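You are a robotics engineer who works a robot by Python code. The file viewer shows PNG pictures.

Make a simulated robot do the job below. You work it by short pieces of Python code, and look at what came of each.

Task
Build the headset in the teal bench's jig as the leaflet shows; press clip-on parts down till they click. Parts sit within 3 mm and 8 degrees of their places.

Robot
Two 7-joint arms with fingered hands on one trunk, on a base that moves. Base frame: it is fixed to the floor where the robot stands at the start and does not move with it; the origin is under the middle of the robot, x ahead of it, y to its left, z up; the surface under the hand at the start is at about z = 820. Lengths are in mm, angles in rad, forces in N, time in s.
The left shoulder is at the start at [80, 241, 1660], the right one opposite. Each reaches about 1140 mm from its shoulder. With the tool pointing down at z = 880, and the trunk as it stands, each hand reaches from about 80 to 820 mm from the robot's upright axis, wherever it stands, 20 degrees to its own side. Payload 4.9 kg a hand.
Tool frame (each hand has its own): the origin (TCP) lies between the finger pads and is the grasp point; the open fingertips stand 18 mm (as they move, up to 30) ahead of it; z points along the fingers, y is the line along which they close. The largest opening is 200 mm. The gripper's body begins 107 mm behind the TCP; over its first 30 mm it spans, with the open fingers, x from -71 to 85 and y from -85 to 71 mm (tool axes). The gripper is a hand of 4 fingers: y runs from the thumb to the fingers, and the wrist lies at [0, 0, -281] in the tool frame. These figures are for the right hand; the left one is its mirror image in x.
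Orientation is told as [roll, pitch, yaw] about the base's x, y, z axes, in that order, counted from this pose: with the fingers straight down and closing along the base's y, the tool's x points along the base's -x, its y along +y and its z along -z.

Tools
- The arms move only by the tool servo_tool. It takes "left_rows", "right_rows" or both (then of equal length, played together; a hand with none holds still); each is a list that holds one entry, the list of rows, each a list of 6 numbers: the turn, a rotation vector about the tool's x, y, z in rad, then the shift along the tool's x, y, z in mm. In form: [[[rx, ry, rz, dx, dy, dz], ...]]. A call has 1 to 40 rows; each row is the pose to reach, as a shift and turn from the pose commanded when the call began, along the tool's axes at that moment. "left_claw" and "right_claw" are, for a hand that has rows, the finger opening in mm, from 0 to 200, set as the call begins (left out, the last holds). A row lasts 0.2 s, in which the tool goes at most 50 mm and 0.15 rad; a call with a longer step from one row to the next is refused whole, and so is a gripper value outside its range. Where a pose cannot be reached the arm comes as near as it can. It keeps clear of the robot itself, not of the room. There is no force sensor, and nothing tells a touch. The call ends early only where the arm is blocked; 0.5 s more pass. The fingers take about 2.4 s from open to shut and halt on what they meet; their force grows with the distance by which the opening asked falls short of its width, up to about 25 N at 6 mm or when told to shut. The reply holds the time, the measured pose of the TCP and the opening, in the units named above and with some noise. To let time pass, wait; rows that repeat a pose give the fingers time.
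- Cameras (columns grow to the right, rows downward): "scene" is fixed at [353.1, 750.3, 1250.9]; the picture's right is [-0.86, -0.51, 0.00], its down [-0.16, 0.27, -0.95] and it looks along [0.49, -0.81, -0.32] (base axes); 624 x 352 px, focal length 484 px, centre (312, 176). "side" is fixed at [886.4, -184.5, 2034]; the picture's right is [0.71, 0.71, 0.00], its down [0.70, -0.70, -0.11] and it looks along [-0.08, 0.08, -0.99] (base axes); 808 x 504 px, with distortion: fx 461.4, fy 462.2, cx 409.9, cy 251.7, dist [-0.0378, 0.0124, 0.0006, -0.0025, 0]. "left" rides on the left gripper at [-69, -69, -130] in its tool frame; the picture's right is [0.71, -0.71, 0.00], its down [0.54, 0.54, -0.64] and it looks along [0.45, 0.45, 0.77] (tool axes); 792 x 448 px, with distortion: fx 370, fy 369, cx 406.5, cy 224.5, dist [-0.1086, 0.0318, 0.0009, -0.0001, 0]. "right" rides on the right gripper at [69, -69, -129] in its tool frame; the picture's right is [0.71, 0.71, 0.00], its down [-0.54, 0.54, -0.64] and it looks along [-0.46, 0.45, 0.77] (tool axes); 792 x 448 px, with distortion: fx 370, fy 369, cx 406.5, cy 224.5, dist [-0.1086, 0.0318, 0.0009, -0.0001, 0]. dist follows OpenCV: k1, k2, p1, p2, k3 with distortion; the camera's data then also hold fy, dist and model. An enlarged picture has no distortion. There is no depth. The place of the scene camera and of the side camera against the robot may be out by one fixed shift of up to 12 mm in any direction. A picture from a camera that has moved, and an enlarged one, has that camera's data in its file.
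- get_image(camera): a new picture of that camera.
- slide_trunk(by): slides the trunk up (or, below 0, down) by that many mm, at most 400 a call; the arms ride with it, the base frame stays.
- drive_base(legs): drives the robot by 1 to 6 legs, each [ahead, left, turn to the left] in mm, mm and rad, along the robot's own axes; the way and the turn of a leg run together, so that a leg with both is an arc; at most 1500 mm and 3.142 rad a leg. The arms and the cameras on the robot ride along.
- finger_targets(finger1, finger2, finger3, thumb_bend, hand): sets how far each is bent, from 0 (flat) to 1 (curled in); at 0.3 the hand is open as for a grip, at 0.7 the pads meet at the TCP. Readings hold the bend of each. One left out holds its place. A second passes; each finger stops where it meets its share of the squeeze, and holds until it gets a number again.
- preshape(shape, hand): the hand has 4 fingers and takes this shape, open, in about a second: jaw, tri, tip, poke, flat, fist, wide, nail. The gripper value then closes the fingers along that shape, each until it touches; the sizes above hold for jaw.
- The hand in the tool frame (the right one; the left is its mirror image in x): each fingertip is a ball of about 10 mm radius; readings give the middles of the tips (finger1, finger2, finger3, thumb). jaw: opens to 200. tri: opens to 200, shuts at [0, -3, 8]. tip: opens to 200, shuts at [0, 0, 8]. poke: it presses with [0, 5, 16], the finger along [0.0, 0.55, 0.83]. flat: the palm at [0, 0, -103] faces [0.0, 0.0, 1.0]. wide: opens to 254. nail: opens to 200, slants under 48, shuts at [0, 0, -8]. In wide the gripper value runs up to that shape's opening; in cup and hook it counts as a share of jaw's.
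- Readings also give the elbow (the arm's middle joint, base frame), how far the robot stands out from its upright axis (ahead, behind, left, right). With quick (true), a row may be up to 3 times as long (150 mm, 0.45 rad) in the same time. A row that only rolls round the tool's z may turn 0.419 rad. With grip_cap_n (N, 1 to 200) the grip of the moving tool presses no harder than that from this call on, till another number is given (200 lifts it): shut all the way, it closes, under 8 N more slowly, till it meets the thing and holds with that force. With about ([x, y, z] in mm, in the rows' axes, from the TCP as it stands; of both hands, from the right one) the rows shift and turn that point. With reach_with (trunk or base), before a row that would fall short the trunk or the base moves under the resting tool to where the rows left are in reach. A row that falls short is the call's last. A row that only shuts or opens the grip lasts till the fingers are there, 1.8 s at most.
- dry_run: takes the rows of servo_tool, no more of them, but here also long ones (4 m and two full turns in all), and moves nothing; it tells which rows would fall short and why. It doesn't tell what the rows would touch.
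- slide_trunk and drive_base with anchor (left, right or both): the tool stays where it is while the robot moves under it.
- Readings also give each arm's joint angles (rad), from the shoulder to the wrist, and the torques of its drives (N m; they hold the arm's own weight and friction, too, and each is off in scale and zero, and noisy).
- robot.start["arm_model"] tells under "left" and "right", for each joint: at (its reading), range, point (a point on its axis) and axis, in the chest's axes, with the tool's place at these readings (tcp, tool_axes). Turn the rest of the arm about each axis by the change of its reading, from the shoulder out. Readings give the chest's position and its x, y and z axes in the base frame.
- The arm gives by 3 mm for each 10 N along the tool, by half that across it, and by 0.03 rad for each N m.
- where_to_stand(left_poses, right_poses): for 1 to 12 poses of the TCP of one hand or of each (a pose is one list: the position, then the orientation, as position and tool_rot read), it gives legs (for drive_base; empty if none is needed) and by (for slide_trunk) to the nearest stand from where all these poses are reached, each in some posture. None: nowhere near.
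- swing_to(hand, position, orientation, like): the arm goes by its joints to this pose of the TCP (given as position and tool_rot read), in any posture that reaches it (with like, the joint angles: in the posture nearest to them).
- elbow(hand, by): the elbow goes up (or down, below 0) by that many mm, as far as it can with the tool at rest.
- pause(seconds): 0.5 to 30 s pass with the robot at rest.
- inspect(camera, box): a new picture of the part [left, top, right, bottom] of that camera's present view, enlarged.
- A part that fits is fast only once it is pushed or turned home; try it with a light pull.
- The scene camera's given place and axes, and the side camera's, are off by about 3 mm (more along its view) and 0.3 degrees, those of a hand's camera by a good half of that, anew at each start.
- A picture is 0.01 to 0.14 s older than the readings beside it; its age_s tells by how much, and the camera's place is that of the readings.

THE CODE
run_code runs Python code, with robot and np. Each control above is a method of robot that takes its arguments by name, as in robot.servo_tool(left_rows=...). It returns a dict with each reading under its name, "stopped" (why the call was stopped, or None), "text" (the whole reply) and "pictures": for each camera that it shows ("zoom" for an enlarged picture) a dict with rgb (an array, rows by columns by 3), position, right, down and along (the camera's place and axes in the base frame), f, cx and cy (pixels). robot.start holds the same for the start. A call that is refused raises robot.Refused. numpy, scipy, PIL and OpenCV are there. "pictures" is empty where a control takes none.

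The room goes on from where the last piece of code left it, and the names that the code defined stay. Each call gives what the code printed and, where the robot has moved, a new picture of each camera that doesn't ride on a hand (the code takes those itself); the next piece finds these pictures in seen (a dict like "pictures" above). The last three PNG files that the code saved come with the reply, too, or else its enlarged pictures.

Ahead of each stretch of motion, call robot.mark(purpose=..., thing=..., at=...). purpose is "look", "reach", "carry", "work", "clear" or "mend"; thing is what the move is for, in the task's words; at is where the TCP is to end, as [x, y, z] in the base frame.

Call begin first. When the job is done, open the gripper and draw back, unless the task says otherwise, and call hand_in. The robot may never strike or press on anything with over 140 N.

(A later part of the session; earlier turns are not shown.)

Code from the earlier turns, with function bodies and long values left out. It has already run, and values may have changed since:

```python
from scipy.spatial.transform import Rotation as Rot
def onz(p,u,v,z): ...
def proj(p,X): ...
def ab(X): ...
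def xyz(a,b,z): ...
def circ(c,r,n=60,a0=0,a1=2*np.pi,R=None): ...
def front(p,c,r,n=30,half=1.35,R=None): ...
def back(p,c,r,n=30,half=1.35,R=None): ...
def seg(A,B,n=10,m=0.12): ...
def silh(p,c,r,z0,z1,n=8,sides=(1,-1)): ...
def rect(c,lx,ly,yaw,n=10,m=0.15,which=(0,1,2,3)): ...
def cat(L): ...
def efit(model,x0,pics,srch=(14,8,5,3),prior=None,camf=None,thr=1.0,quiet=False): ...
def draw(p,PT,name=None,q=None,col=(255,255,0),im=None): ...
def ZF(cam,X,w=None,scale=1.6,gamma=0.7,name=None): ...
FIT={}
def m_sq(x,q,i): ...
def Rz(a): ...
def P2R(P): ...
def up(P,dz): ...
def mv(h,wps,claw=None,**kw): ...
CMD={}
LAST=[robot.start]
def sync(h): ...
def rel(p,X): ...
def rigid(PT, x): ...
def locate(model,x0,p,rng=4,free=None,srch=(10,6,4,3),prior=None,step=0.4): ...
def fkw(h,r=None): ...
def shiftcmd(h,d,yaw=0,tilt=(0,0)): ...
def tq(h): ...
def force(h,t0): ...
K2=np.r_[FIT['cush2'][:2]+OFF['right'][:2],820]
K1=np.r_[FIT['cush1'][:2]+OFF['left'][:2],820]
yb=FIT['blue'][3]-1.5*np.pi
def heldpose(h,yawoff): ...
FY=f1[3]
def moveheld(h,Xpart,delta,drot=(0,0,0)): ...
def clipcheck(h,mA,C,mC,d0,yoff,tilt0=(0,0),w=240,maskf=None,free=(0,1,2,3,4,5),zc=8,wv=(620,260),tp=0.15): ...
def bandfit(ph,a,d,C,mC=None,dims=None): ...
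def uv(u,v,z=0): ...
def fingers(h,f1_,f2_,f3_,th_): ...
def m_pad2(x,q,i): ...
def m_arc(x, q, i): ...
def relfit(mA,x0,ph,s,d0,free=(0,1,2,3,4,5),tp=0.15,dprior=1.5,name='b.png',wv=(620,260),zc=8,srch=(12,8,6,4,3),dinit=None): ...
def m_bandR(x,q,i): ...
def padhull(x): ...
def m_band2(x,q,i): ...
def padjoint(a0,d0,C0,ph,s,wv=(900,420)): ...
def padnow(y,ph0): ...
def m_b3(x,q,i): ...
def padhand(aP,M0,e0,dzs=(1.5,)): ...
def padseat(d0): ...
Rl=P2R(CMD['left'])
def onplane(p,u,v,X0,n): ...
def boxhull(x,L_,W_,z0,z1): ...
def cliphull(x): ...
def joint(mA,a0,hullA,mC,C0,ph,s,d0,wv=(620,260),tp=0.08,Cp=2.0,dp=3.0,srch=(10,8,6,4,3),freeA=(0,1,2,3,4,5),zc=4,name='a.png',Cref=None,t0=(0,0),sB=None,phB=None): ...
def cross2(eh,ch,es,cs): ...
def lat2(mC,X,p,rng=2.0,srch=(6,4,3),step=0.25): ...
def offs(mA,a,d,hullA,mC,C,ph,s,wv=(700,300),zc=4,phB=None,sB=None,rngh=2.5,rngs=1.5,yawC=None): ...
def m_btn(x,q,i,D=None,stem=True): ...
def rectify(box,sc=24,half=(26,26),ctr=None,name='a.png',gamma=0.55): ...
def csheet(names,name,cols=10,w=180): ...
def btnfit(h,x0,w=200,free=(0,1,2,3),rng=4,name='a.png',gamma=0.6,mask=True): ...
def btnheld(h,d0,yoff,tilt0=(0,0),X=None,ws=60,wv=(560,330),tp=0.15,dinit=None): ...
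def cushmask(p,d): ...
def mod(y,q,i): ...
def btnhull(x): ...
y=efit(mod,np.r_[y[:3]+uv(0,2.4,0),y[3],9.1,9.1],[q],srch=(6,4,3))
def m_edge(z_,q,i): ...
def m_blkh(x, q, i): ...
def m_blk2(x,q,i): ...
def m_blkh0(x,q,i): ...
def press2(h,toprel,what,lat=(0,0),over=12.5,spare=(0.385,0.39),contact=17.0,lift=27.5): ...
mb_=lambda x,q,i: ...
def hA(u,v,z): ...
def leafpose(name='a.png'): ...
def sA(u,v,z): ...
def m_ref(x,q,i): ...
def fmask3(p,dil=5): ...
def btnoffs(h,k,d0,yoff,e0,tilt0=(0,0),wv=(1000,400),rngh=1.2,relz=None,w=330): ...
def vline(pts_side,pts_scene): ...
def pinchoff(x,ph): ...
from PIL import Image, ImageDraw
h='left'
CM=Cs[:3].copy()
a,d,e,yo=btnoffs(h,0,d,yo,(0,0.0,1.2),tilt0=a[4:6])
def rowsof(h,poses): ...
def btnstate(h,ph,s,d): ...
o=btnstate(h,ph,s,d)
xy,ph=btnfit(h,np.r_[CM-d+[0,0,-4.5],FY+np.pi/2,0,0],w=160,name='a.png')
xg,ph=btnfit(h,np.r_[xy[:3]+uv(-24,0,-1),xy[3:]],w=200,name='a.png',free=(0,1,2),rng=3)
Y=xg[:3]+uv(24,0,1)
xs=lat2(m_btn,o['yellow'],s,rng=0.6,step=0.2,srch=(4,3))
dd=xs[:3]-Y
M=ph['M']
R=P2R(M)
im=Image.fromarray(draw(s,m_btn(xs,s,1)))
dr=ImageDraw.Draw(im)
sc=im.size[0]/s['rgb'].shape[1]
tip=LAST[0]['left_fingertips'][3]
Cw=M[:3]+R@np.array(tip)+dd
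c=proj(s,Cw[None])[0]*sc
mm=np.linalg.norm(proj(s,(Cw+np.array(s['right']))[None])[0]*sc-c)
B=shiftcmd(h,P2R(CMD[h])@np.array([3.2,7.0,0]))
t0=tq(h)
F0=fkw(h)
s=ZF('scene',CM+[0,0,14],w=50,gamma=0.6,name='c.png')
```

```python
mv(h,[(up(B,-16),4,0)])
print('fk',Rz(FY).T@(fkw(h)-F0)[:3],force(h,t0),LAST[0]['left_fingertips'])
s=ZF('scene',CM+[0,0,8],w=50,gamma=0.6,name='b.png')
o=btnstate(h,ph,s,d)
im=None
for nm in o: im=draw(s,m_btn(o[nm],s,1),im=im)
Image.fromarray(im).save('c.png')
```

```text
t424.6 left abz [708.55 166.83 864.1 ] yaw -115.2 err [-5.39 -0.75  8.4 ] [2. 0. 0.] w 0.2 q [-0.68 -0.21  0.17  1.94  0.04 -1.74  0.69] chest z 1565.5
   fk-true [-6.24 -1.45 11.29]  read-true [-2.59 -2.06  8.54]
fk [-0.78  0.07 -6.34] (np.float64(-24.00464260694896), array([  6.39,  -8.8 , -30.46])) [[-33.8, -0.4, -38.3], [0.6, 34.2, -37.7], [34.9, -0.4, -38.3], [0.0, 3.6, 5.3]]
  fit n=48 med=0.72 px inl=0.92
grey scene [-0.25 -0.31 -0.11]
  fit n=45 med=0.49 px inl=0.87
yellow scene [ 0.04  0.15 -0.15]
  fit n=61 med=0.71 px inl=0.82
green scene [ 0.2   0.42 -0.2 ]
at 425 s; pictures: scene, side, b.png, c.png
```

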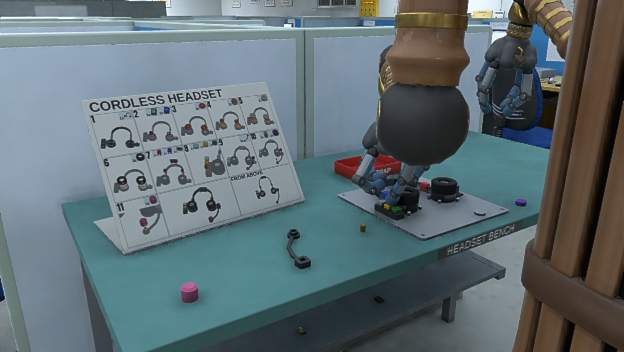

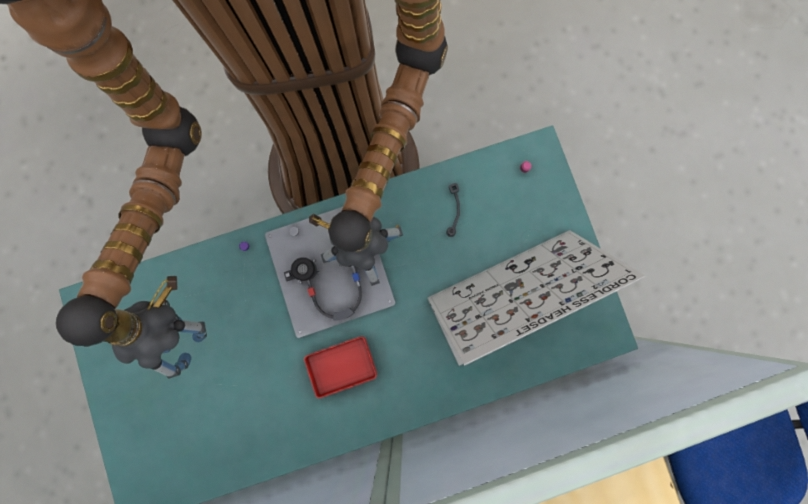

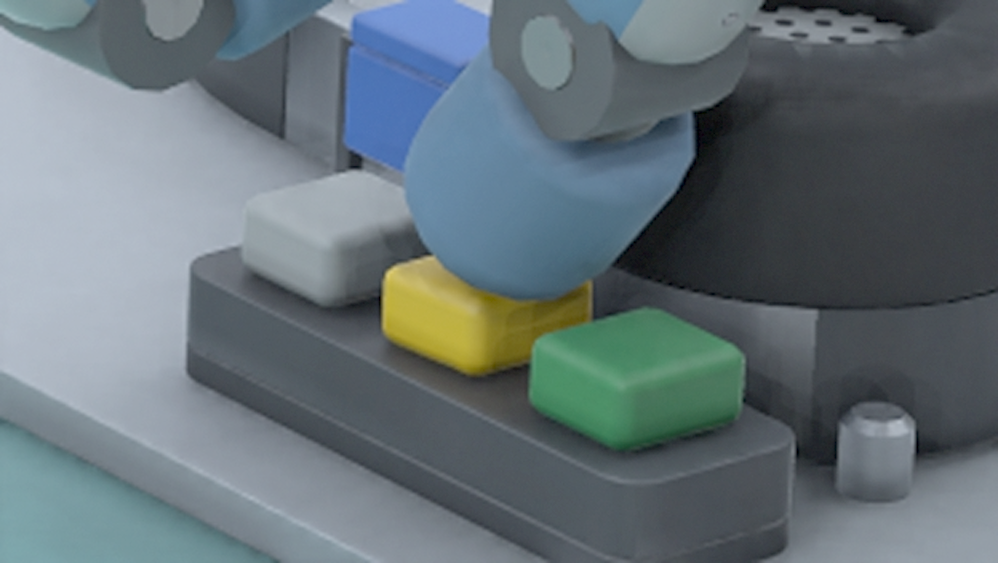

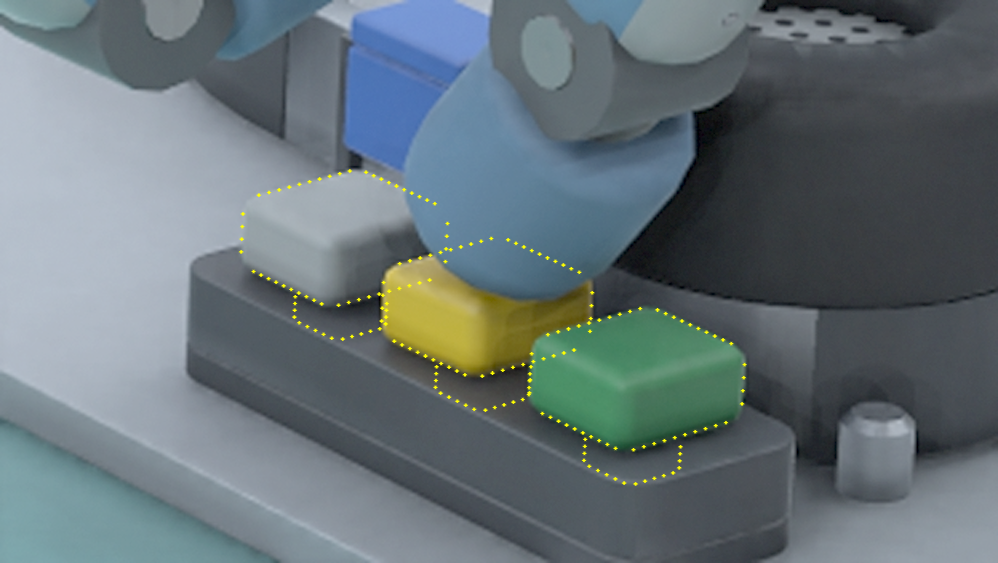

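```python
Xb=xyz(684,412,824)
s=ZF('scene',Xb,w=80,gamma=0.5,name='a.png',scale=2.2)
sd=ZF('side',Xb,w=100,gamma=0.5,name='b.png',scale=1.8)
p=robot.inspect(camera='scene',box=[100,140,300,252])['pictures']['zoom']
Image.fromarray(p['rgb']).resize((1560,880),Image.LANCZOS).save('c.png')
```

```text
at 425 s; pictures: a.png, b.png, c.png
```

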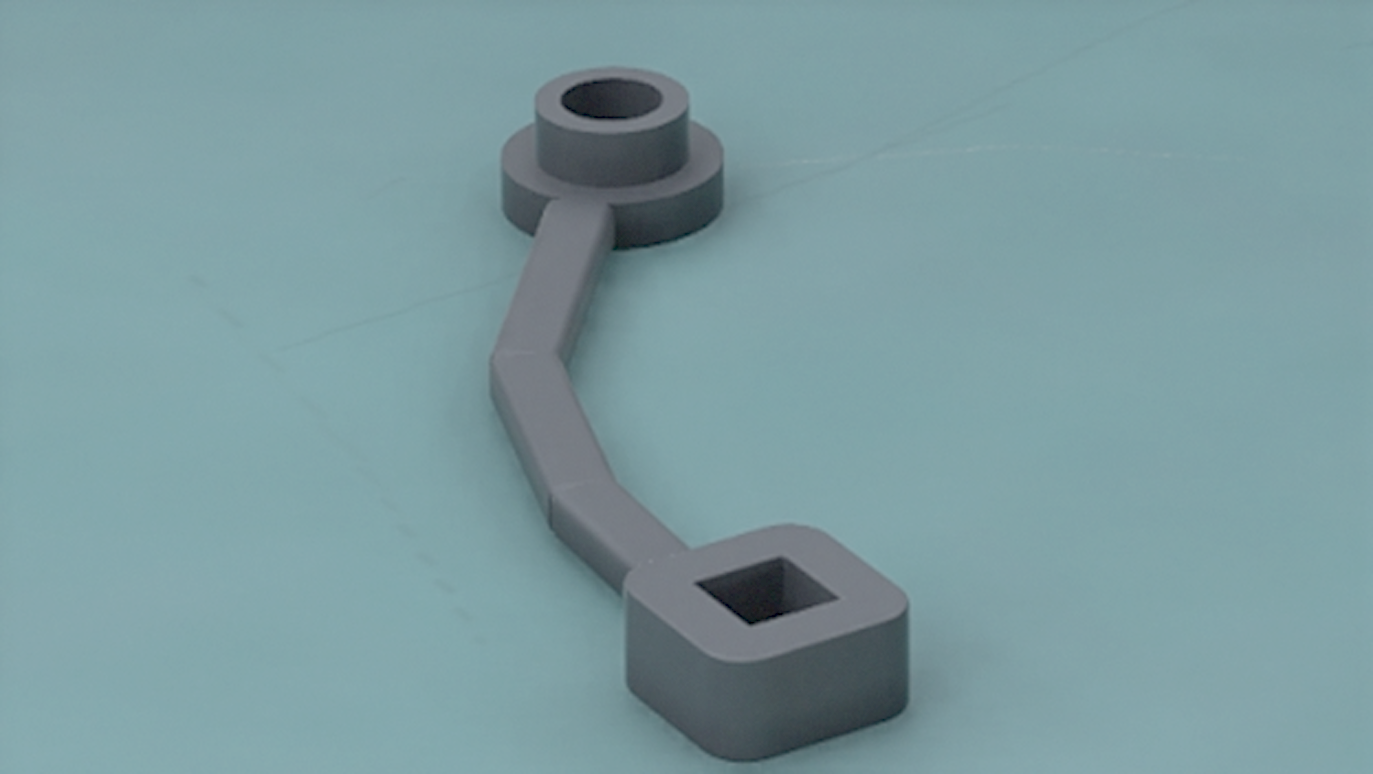

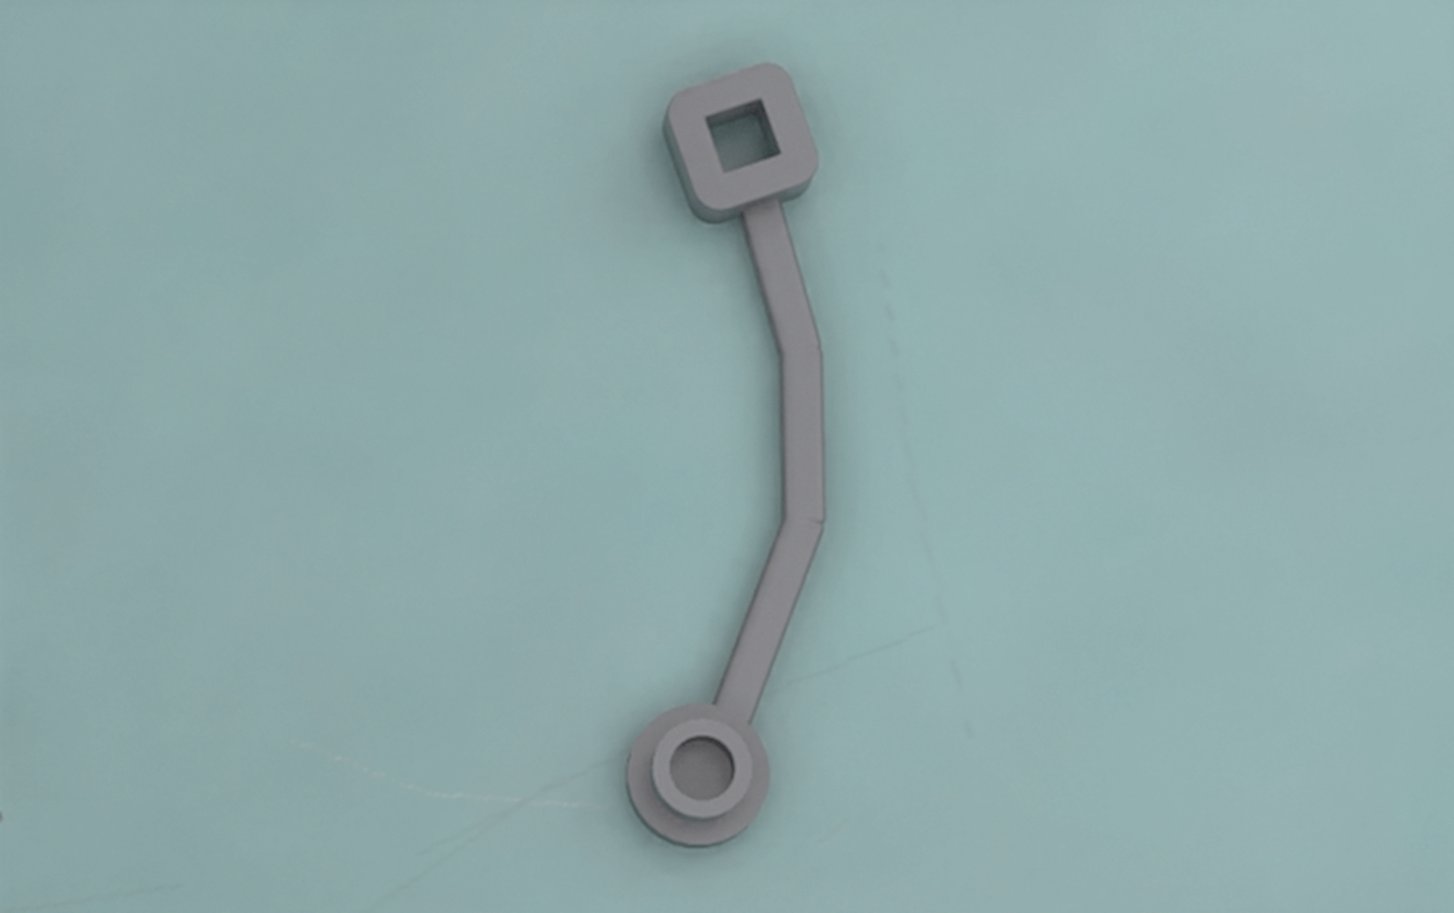

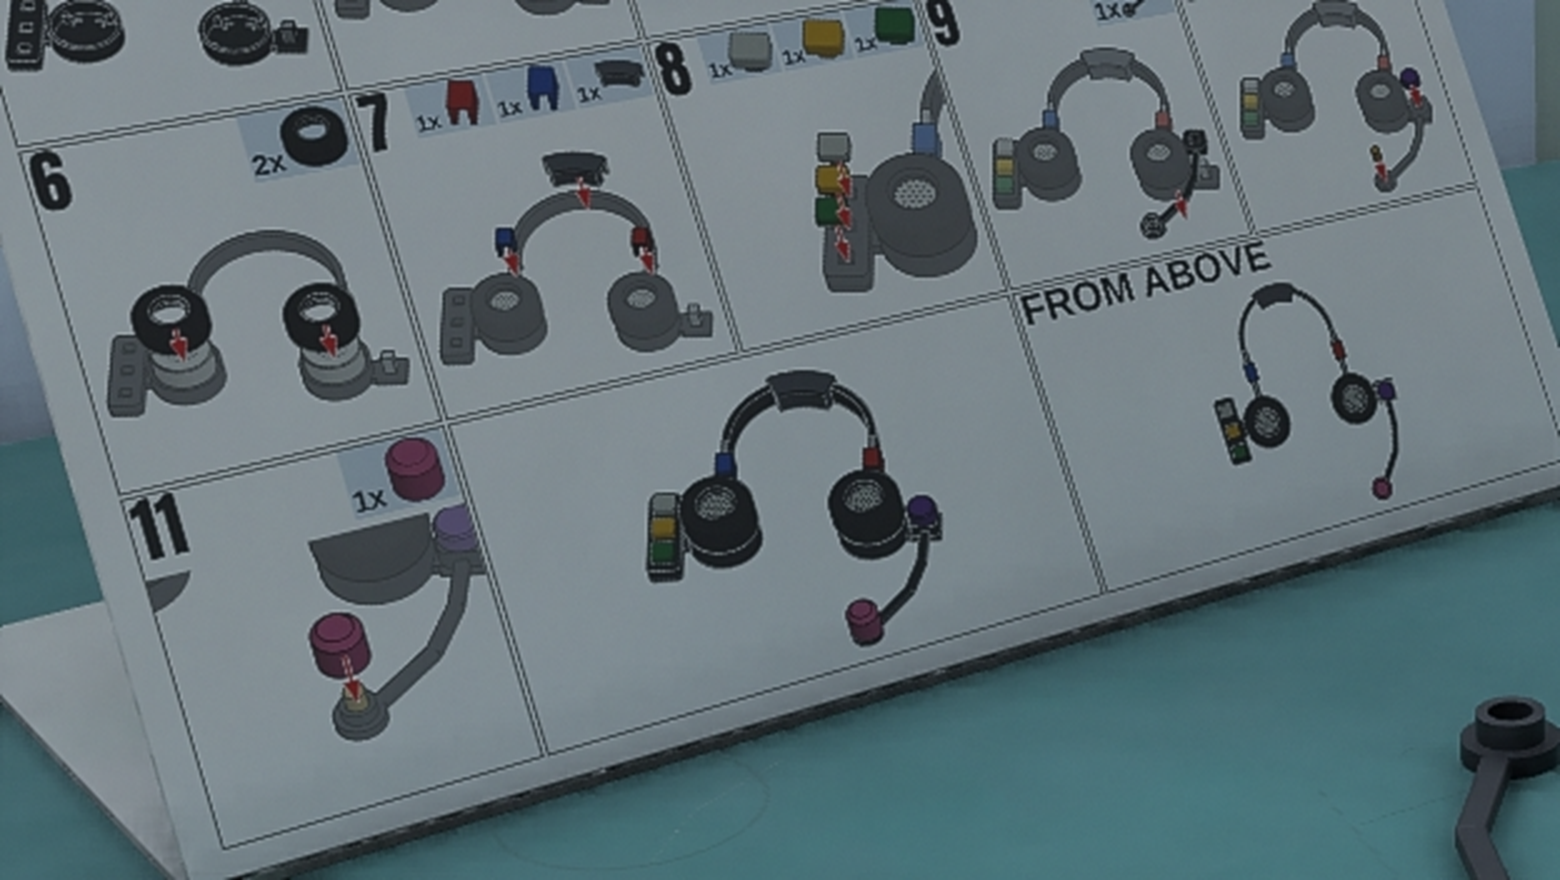

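```python
Hc=[onz(sd,np.array(u)/1.8,832) for u in [(706,116),(763,98),(781,152),(724,171)]]
Hc=np.array(Hc).reshape(4,3); H0=Hc.mean(0); print(ab(H0),np.linalg.norm(np.roll(Hc,1,0)-Hc,axis=1))
K1=np.ravel(onz(sd,np.array((800,351))/1.8,825)); K2=np.ravel(onz(sd,np.array((803,522))/1.8,825)); E=np.ravel(onz(sd,np.array((702,768))/1.8,833))
yb=np.arctan2(*(K1-H0)[[1,0]]); Rl=Rz(yb).T
print(np.degrees(yb),Rl@(K1-H0),Rl@(K2-H0),Rl@(E-H0))
BM=dict(hs=24.,hh=12.,hole=10.5,cr=4.5,aw=7.4,ah=5.,k1=(Rl@(K1-H0))[0],k2x=(Rl@(K2-H0))[0],k2y=(Rl@(K2-H0))[1],ex=(Rl@(E-H0))[0],ey=(Rl@(E-H0))[1],rb=13.,hb=6.,ro=9.,ri=6.,hz=13.)
def loccam(q,x):
    R=Rot.from_rotvec([x[4],x[5],0]).as_matrix()@Rz(x[3]); return dict(position=R.T@(np.array(q['position'])-x[:3]))
def hub_prims(c,D,bottom=True,hole=True):
    cp=c['position']; hs=D['hs']/2; f=hs-D['cr']; hh=D['hh']; L=[]
    for k in range(4):
        R=Rz(k*np.pi/2); n=R[:,0]; t=R[:,1]
        L.append(seg(n*hs-t*f+[0,0,hh],n*hs+t*f+[0,0,hh],10,0.03))
        if hole: g=D['hole']/2; L.append(seg(n*g-t*g+[0,0,hh],n*g+t*g+[0,0,hh],8,0.12))
        if bottom and (cp-n*hs)@n>0.12*cp[2] and k!=0: L.append(seg(n*hs-t*f,n*hs+t*f,10,0.03))
    if bottom and cp[2]<1.6*np.hypot(cp[0],cp[1]):
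        v=cp[:2]/np.linalg.norm(cp[:2]); w=np.array([-v[1],v[0]])
        for sgn in (1,-1):
            ww=sgn*w; pc=np.sign(ww)*f+ww*D['cr']; L.append(seg(np.r_[pc,0.5],np.r_[pc,hh-0.5],7,0.03))
    return L
def end_prims(c,D):
    e=lambda z:np.array([D['ex'],D['ey'],z]); cp=c['position']
    L=[circ(e(D['hz']),D['ro'],30),circ(e(D['hz']),D['ri'],24)]
    if cp[2]>2.5*np.hypot(cp[0]-D['ex'],cp[1]-D['ey']): L+=[back(c,e(D['hb']),D['rb'],20),front(c,e(0),D['rb'],20)]
    else: L+=[front(c,e(D['hb']),D['rb'],24,1.9),front(c,e(0),D['rb'],20,1.2),silh(c,e(0),D['rb'],0.5,D['hb']-0.5,4),silh(c,e(0),D['ro'],D['hb']+0.5,D['hz']-0.5,4)]
    return L
def arm_prims(c,D):
    cp=c['position']; Pn=[np.array([D['hs']/2+4,0.]),np.array([D['k1'],0]),np.array([D['k2x'],D['k2y']]),np.array([D['ex'],D['ey']])]
    Pn[3]=Pn[3]-(Pn[3]-Pn[2])/np.linalg.norm(Pn[3]-Pn[2])*(D['rb']+3); L=[]
    for A,B in zip(Pn[:-1],Pn[1:]):
        t=(B-A)/np.linalg.norm(B-A); n=np.array([-t[1],t[0]])
        for sg in (1,-1):
            o=sg*n*D['aw']/2; z=0 if (cp[:2]-A-o)@(sg*n)>0.1*cp[2] else D['ah']-0.3
            L.append(seg(np.r_[A+o,z],np.r_[B+o,z],10,0.08))
    return L
def m_boom(x,q,i,D=None,parts='hae'):
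    D=D or BM; x=np.array(x,float); c=loccam(q,x); L=[]
    if 'h' in parts: L+=hub_prims(c,D)
    if 'a' in parts: L+=arm_prims(c,D)
    if 'e' in parts: L+=end_prims(c,D)
    return rigid(cat(L),x)
xbm=np.r_[H0[:2],820,yb,0,0]
keys=['hs','hh','hole','aw','k1','k2x','k2y','ex','ey','rb','hb','ro','ri','hz']
def mod(y,q,i):
    D=dict(BM); D.update(zip(keys,y[4:4+len(keys)])); x=np.r_[y[:4],0,0]
    if i==1: x[:3]+=y[-2]*np.array(q['right'])+y[-1]*np.array(q['down'])
    return m_boom(x,q,i,D)
y=efit(mod,np.r_[xbm[:4],[BM[k] for k in keys],0,0],[sd,s],srch=(10,7,5,3),prior=lambda y:np.array([(y[2]-820)/0.1]))
print(ab(y[:3]),np.degrees(y[3]),dict(zip(keys,np.round(y[4:],2))),y[-2:])
draw(sd,mod(y,sd,0),name='a.png'); draw(s,mod(y,s,1),name='b.png')
```

```text
Traceback (most recent call last):
  File "code303", line 1, in <module>
    Hc=[onz(sd,np.array(u)/1.8,832) for u in [(706,116),(763,98),(781,152),(724,171)]]
        ~~~^^^^^^^^^^^^^^^^^^^^^^^^
TypeError: onz() missing 1 required positional argument: 'z'
at 425 s; pictures: none, as the robot has not moved
```

```python
print(sd['rgb'].shape,s['rgb'].shape)
```

```text
(913, 1454, 3) (774, 1373, 3)
at 425 s; pictures: none, as the robot has not moved
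```

```python
Hc=np.array([onz(sd,*u,832) for u in [(706,116),(763,98),(781,152),(724,171)]]).reshape(4,3); H0=Hc.mean(0); print(ab(H0),np.linalg.norm(np.roll(Hc,1,0)-Hc,axis=1))
K1=np.ravel(onz(sd,800,351,825)); K2=np.ravel(onz(sd,803,522,825)); E=np.ravel(onz(sd,702,768,833))
yb=np.arctan2(*(K1-H0)[[1,0]]); Rl=Rz(yb).T
print(np.degrees(yb),Rl@(K1-H0),Rl@(K2-H0),Rl@(E-H0))
BM=dict(hs=24.,hh=12.,hole=10.5,cr=4.5,aw=7.4,ah=5.,k1=(Rl@(K1-H0))[0],k2x=(Rl@(K2-H0))[0],k2y=(Rl@(K2-H0))[1],ex=(Rl@(E-H0))[0],ey=(Rl@(E-H0))[1],rb=13.,hb=6.,ro=9.,ri=6.,hz=13.)
def loccam(q,x):
    R=Rot.from_rotvec([x[4],x[5],0]).as_matrix()@Rz(x[3]); return dict(position=R.T@(np.array(q['position'])-x[:3]))
def hub_prims(c,D,bottom=True,hole=True):
    cp=c['position']; hs=D['hs']/2; f=hs-D['cr']; hh=D['hh']; L=[]
    for k in range(4):
        R=Rz(k*np.pi/2); n=R[:,0]; t=R[:,1]
        L.append(seg(n*hs-t*f+[0,0,hh],n*hs+t*f+[0,0,hh],10,0.03))
        if hole: g=D['hole']/2; L.append(seg(n*g-t*g+[0,0,hh],n*g+t*g+[0,0,hh],8,0.12))
        if bottom and (cp-n*hs)@n>0.12*cp[2] and k!=0: L.append(seg(n*hs-t*f,n*hs+t*f,10,0.03))
    if bottom and cp[2]<1.6*np.hypot(cp[0],cp[1]):
        v=cp[:2]/np.linalg.norm(cp[:2]); w=np.array([-v[1],v[0]])
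        for sgn in (1,-1):
            ww=sgn*w; pc=np.sign(ww)*f+ww*D['cr']; L.append(seg(np.r_[pc,0.5],np.r_[pc,hh-0.5],7,0.03))
    return L
def end_prims(c,D):
    e=lambda z:np.array([D['ex'],D['ey'],z]); cp=c['position']
    L=[circ(e(D['hz']),D['ro'],30),circ(e(D['hz']),D['ri'],24)]
    if cp[2]>2.5*np.hypot(cp[0]-D['ex'],cp[1]-D['ey']): L+=[back(c,e(D['hb']),D['rb'],20),front(c,e(0),D['rb'],20)]
    else: L+=[front(c,e(D['hb']),D['rb'],24,1.9),front(c,e(0),D['rb'],20,1.2),silh(c,e(0),D['rb'],0.5,D['hb']-0.5,4),silh(c,e(0),D['ro'],D['hb']+0.5,D['hz']-0.5,4)]
    return L
def arm_prims(c,D):
    cp=c['position']; Pn=[np.array([D['hs']/2+4,0.]),np.array([D['k1'],0]),np.array([D['k2x'],D['k2y']]),np.array([D['ex'],D['ey']])]
    Pn[3]=Pn[3]-(Pn[3]-Pn[2])/np.linalg.norm(Pn[3]-Pn[2])*(D['rb']+3); L=[]
    for A,B in zip(Pn[:-1],Pn[1:]):
        t=(B-A)/np.linalg.norm(B-A); n=np.array([-t[1],t[0]])
        for sg in (1,-1):
            o=sg*n*D['aw']/2; z=0 if (cp[:2]-A-o)@(sg*n)>0.1*cp[2] else D['ah']-0.3
            L.append(seg(np.r_[A+o,z],np.r_[B+o,z],10,0.08))
    return L
def m_boom(x,q,i,D=None,parts='hae'):
    D=D or BM; x=np.array(x,float); c=loccam(q,x); L=[]
    if 'h' in parts: L+=hub_prims(c,D)
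    if 'a' in parts: L+=arm_prims(c,D)
    if 'e' in parts: L+=end_prims(c,D)
    return rigid(cat(L),x)
xbm=np.r_[H0[:2],820,yb,0,0]
draw(sd,m_boom(xbm,sd,0),name='a.png'); draw(s,m_boom(xbm,s,1),name='b.png')
```

```text
[629.25 434.81 832.  ] [10.75 10.99 10.58 11.04]
-29.649293069687623 [40.25  0.   -7.  ] [70.98 -8.22 -7.  ] [110.82 -39.49   1.  ]
at 425 s; pictures: a.png, b.png
```

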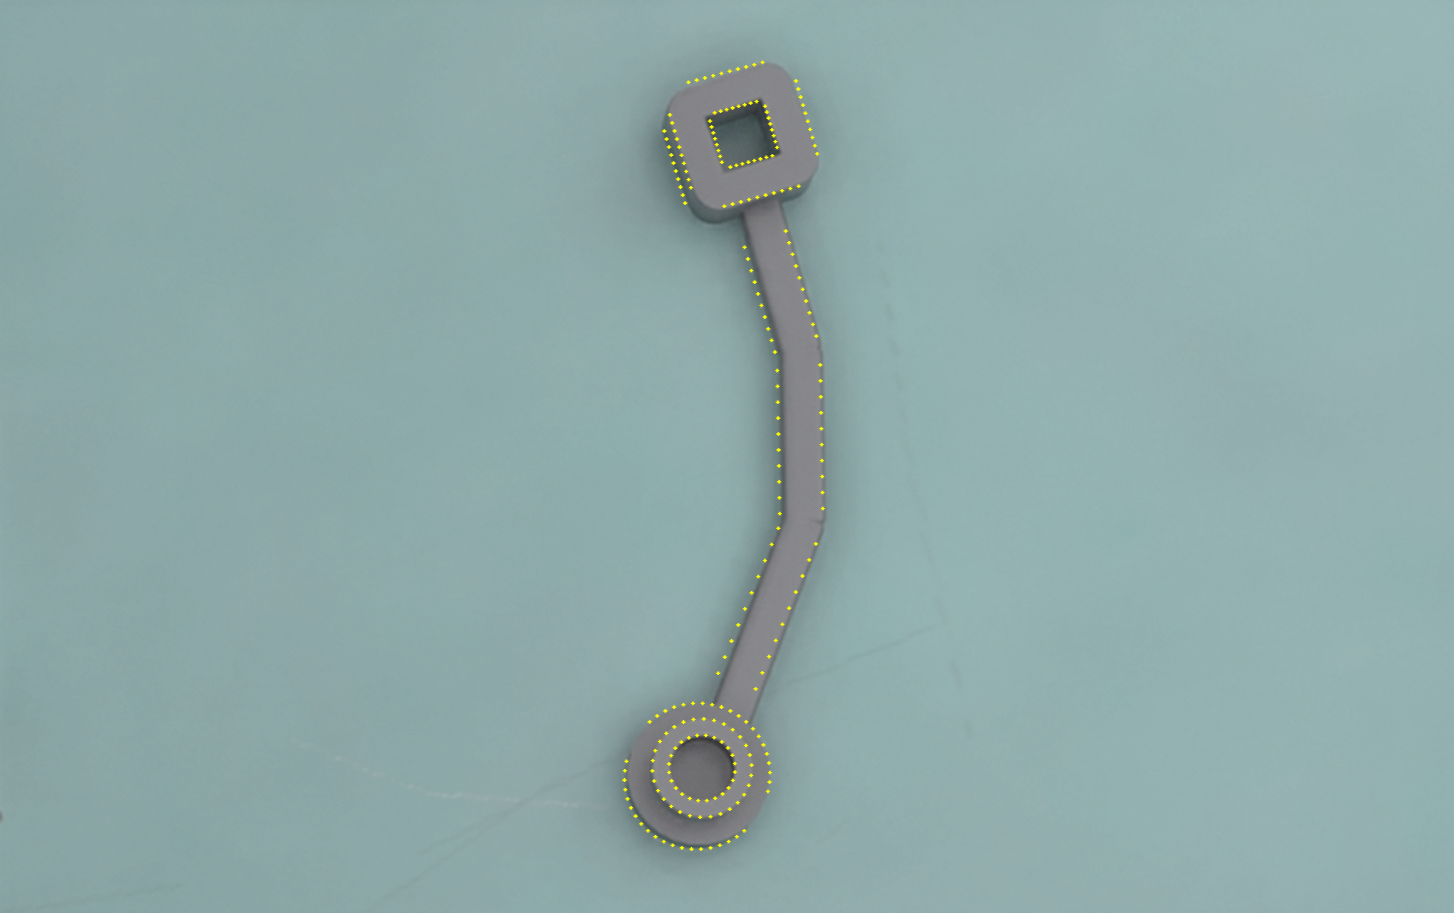

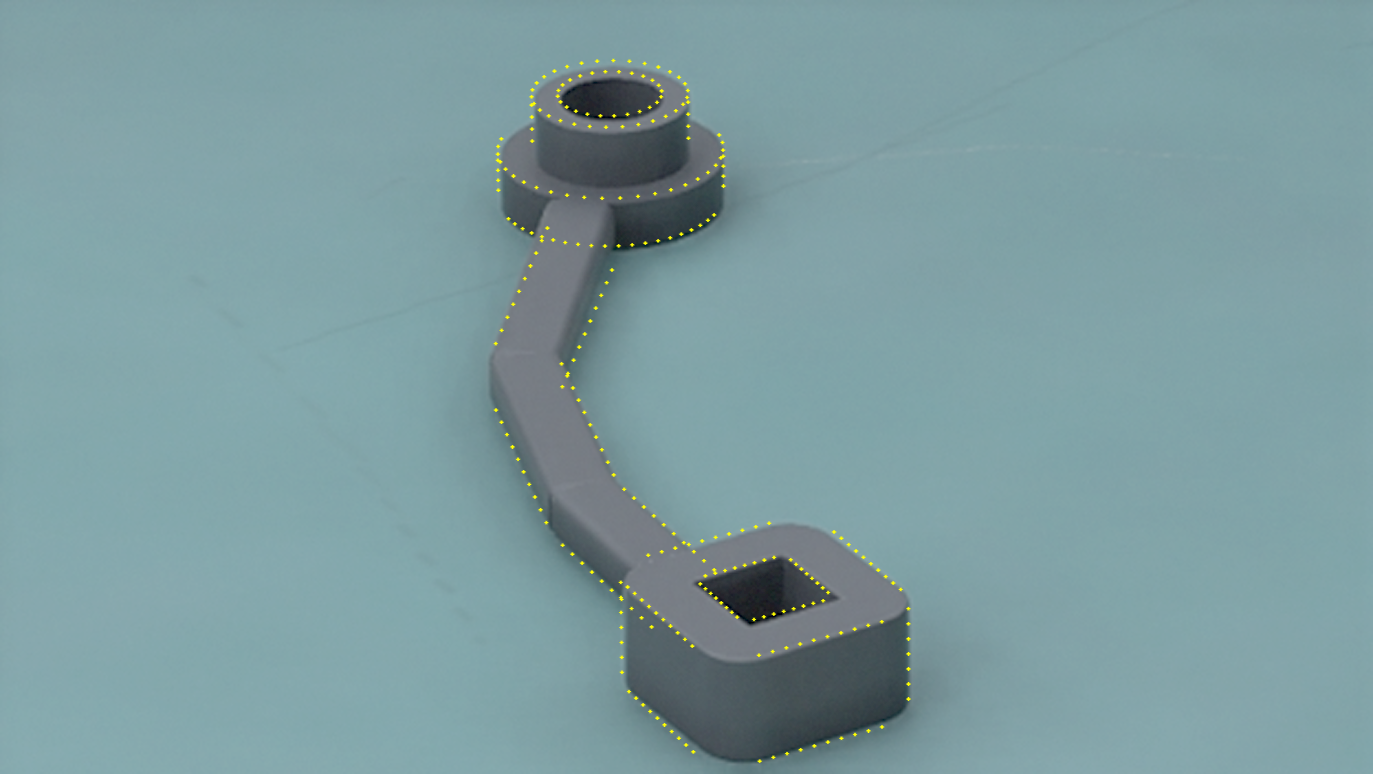

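```python
BM['cr']=5.5
keys=['hs','hh','hole','aw','k1','k2x','k2y','ex','ey','rb','hb','ro','ri','hz']
def mod(y,q,i):
    D=dict(BM); D.update(zip(keys,y[4:4+len(keys)])); x=np.r_[y[:4],0,0]
    if i==1: x[:3]+=y[-2]*np.array(q['right'])+y[-1]*np.array(q['down'])
    return m_boom(x,q,i,D)
y=efit(mod,np.r_[xbm[:4],[BM[k] for k in keys],0,0],[sd,s],srch=(8,6,4,3),prior=lambda y:np.array([(y[2]-820)/0.1]))
print(ab(y[:3]),np.degrees(y[3]),dict(zip(keys,np.round(y[4:],2).tolist())),y[-2:])
BM.update(zip(keys,y[4:4+len(keys)])); xbm=np.r_[y[:4],0,0]
draw(s,mod(y,s,1),name='a.png')
PO=FIT['post']
sp=ZF('side',np.r_[PO[:2],845]+uv(-50,20,0),w=130,gamma=0.5,name='b.png',scale=1.8)
ss=ZF('scene',np.r_[PO[:2],845]+uv(-50,20,0),w=100,gamma=0.5,name='c.png',scale=2.2)
```

```text
fit n=491 med=0.54 px inl=0.85
[629.41 434.75 820.01] -28.392448208157816 {'hs': 23.98, 'hh': 11.39, 'hole': 10.93, 'aw': 7.51, 'k1': 38.71, 'k2x': 72.07, 'k2y': -9.71, 'ex': 109.7, 'ey': -41.69, 'rb': 12.94, 'hb': 5.12, 'ro': 8.94, 'ri': 5.85, 'hz': 12.08} [ 0.36 -0.17]
at 425 s; pictures: a.png, b.png, c.png
```

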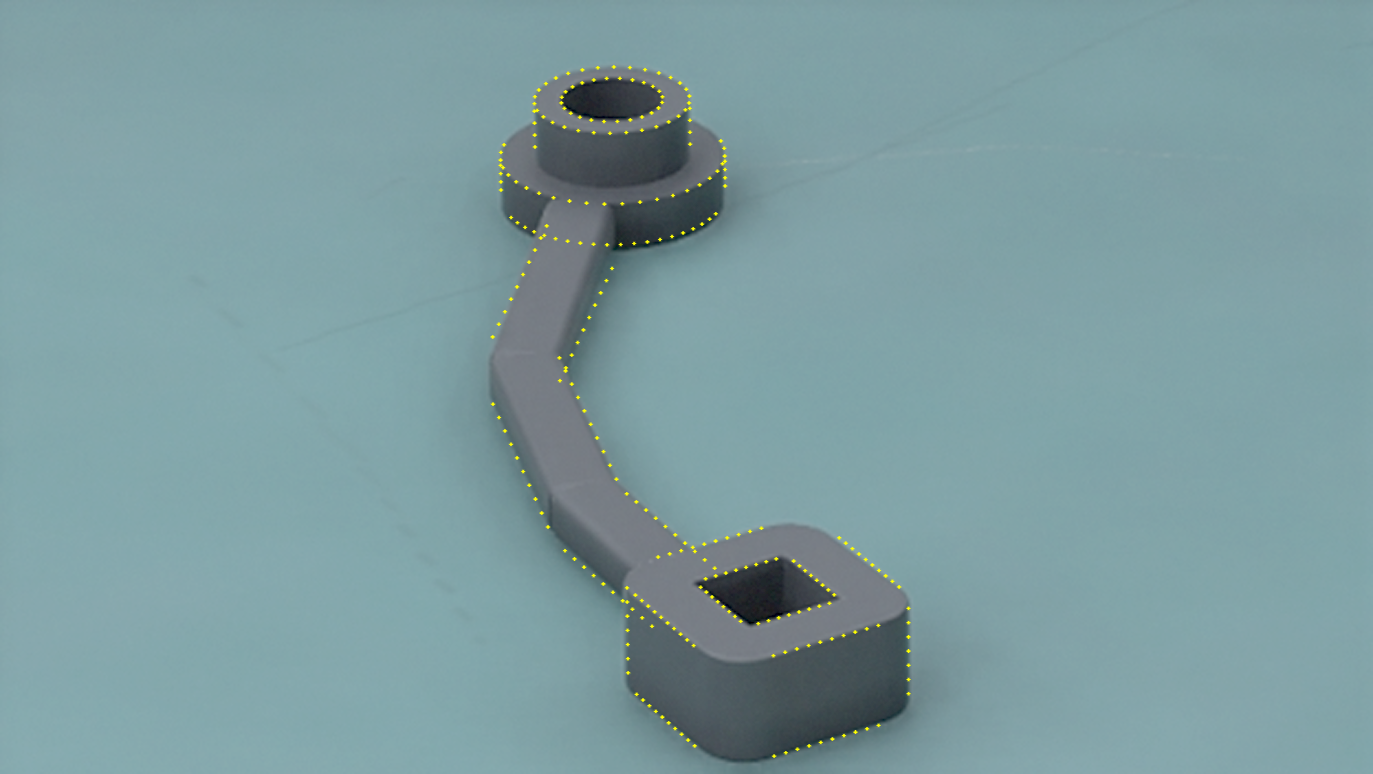

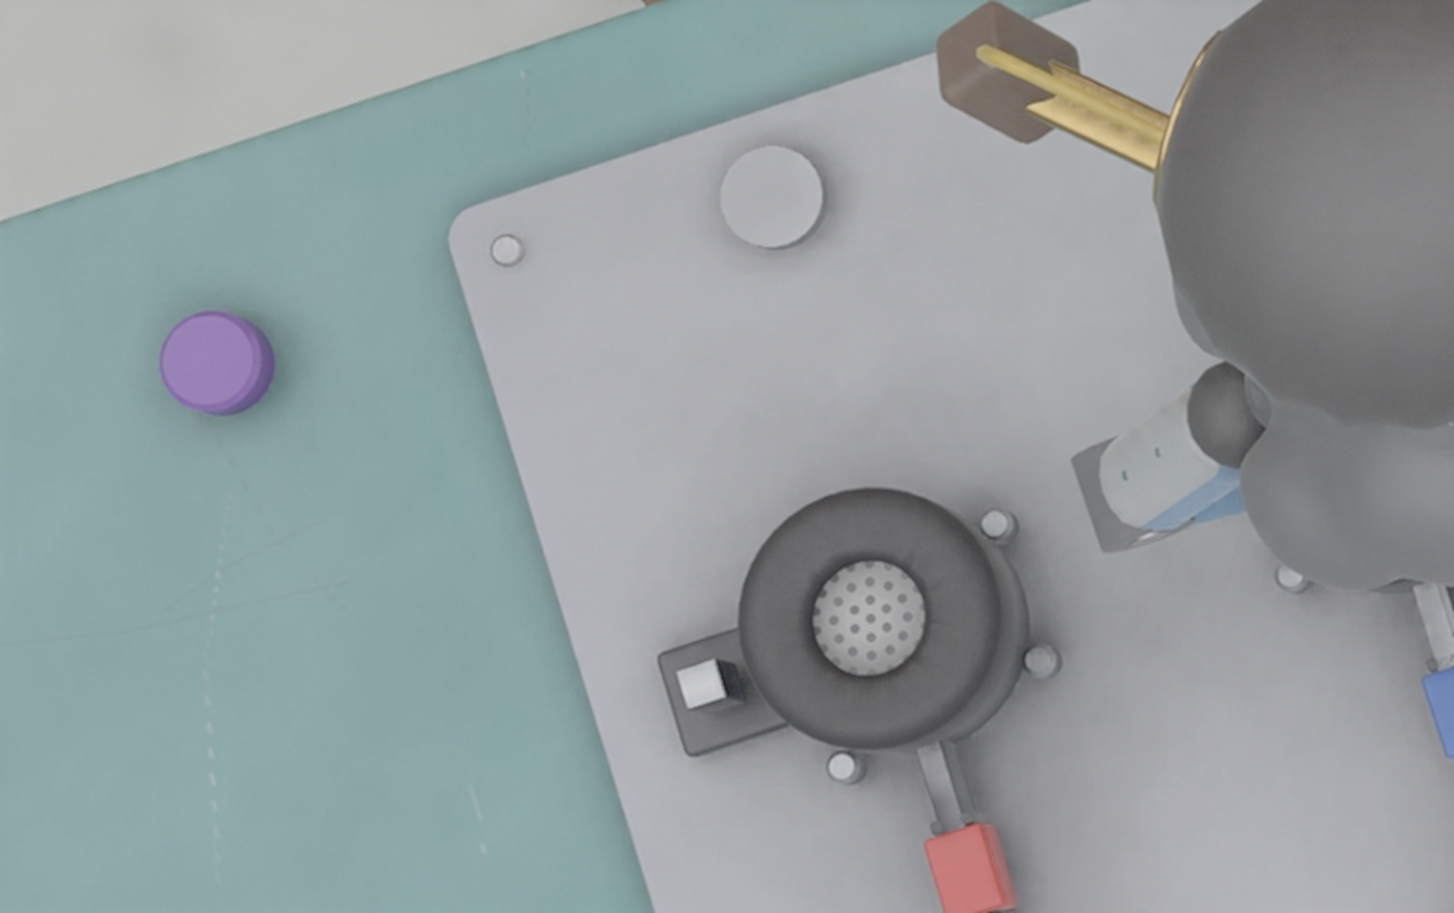

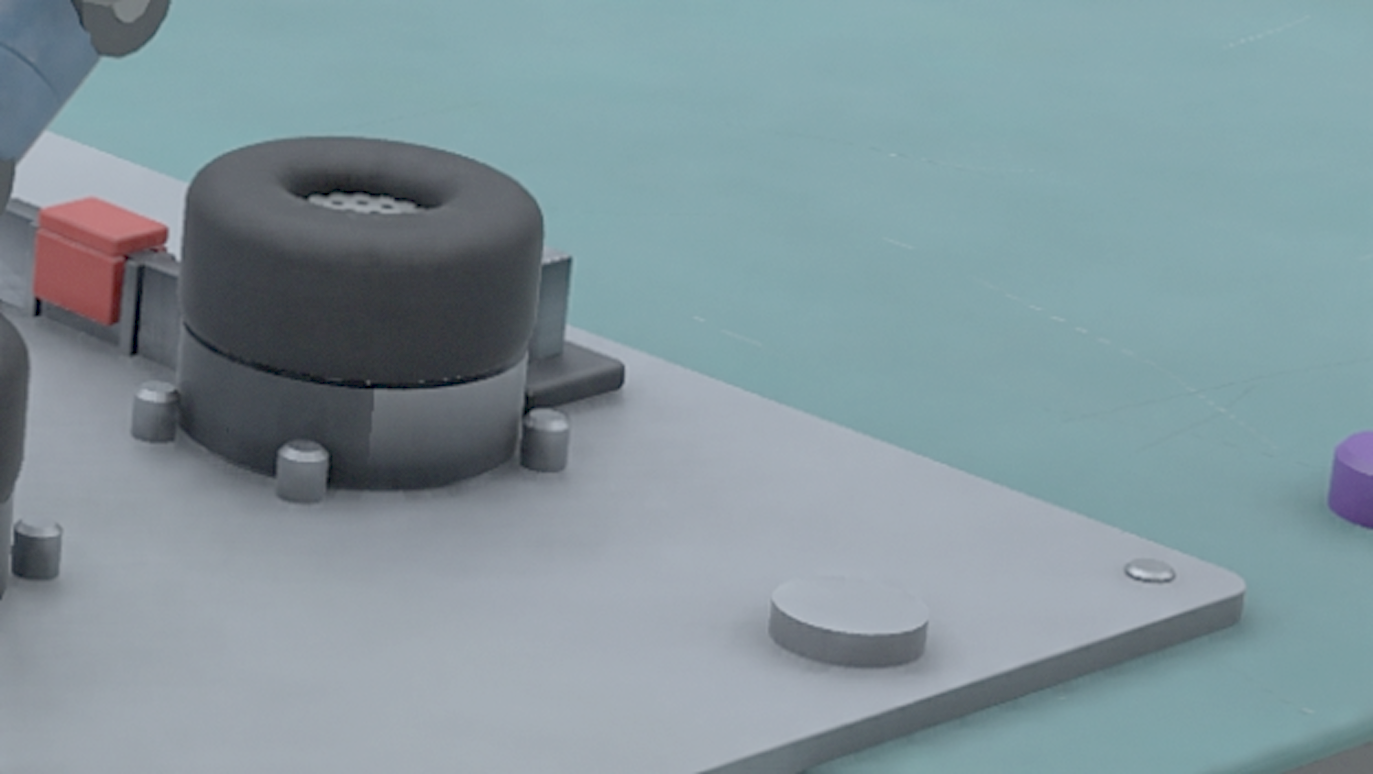

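```python
sp=ZF('side',np.r_[PO[:2],845],w=40,gamma=0.7,scale=1.4)
po=locate(m_sq,PO,sp,rng=2.5,free=(0,1,3,4),srch=(10,6,4,3))
print(ab(po[:3]),np.degrees(po[3]),po[4], 'uv from CM',Rz(FY).T@(po[:3]-CM))
draw(sp,m_sq(po,sp,0),name='a.png')
ss=ZF('scene',np.r_[PO[:2],842],w=30,gamma=0.6,scale=1.6)
def m_post(x,q,i):
    c=Rz(x[3]).T@(np.array(q['position'])-x[:3]); g=PS/2; sx,sy=np.sign(c[0]),np.sign(c[1])
    L=[rect(np.zeros(3),PS,PS,0,8)]
    if c[2]<2*np.hypot(c[0],c[1]): L+=[seg((sx*g,-sy*g,-1),(sx*g,-sy*g,-17),10,0.02),seg((-sx*g,sy*g,-1),(-sx*g,sy*g,-17),10,0.02)]
    return rigid(cat(L),np.r_[x[:4],0,0])
PS=po[4]
draw(ss,m_post(po,ss,1),name='b.png')
def m_rest(x,q,i): return circ(x[:3],x[3],40)
sr=ZF('side',xyz(605,-2,830.6),w=40,gamma=0.7,scale=1.0)
RE=locate(m_rest,np.r_[xyz(605,-2,830.6),12],sr,rng=3,free=(0,1,3)); print(ab(RE[:3]),RE[3],'from post',Rz(FY).T@(RE[:3]-po[:3]))
```

```text
fit n=32 med=0.09 px inl=1.00
[711.69 -47.4  849.98] -26.60694870331287 8.97891022896976 uv from CM [  -3.39 -210.31   10.98]
  fit n=40 med=0.09 px inl=1.00
[604.39  -2.64 830.6 ] 11.95661743325879 from post [-106.64   46.32  -19.38]
at 425 s; pictures: a.png, b.png
```

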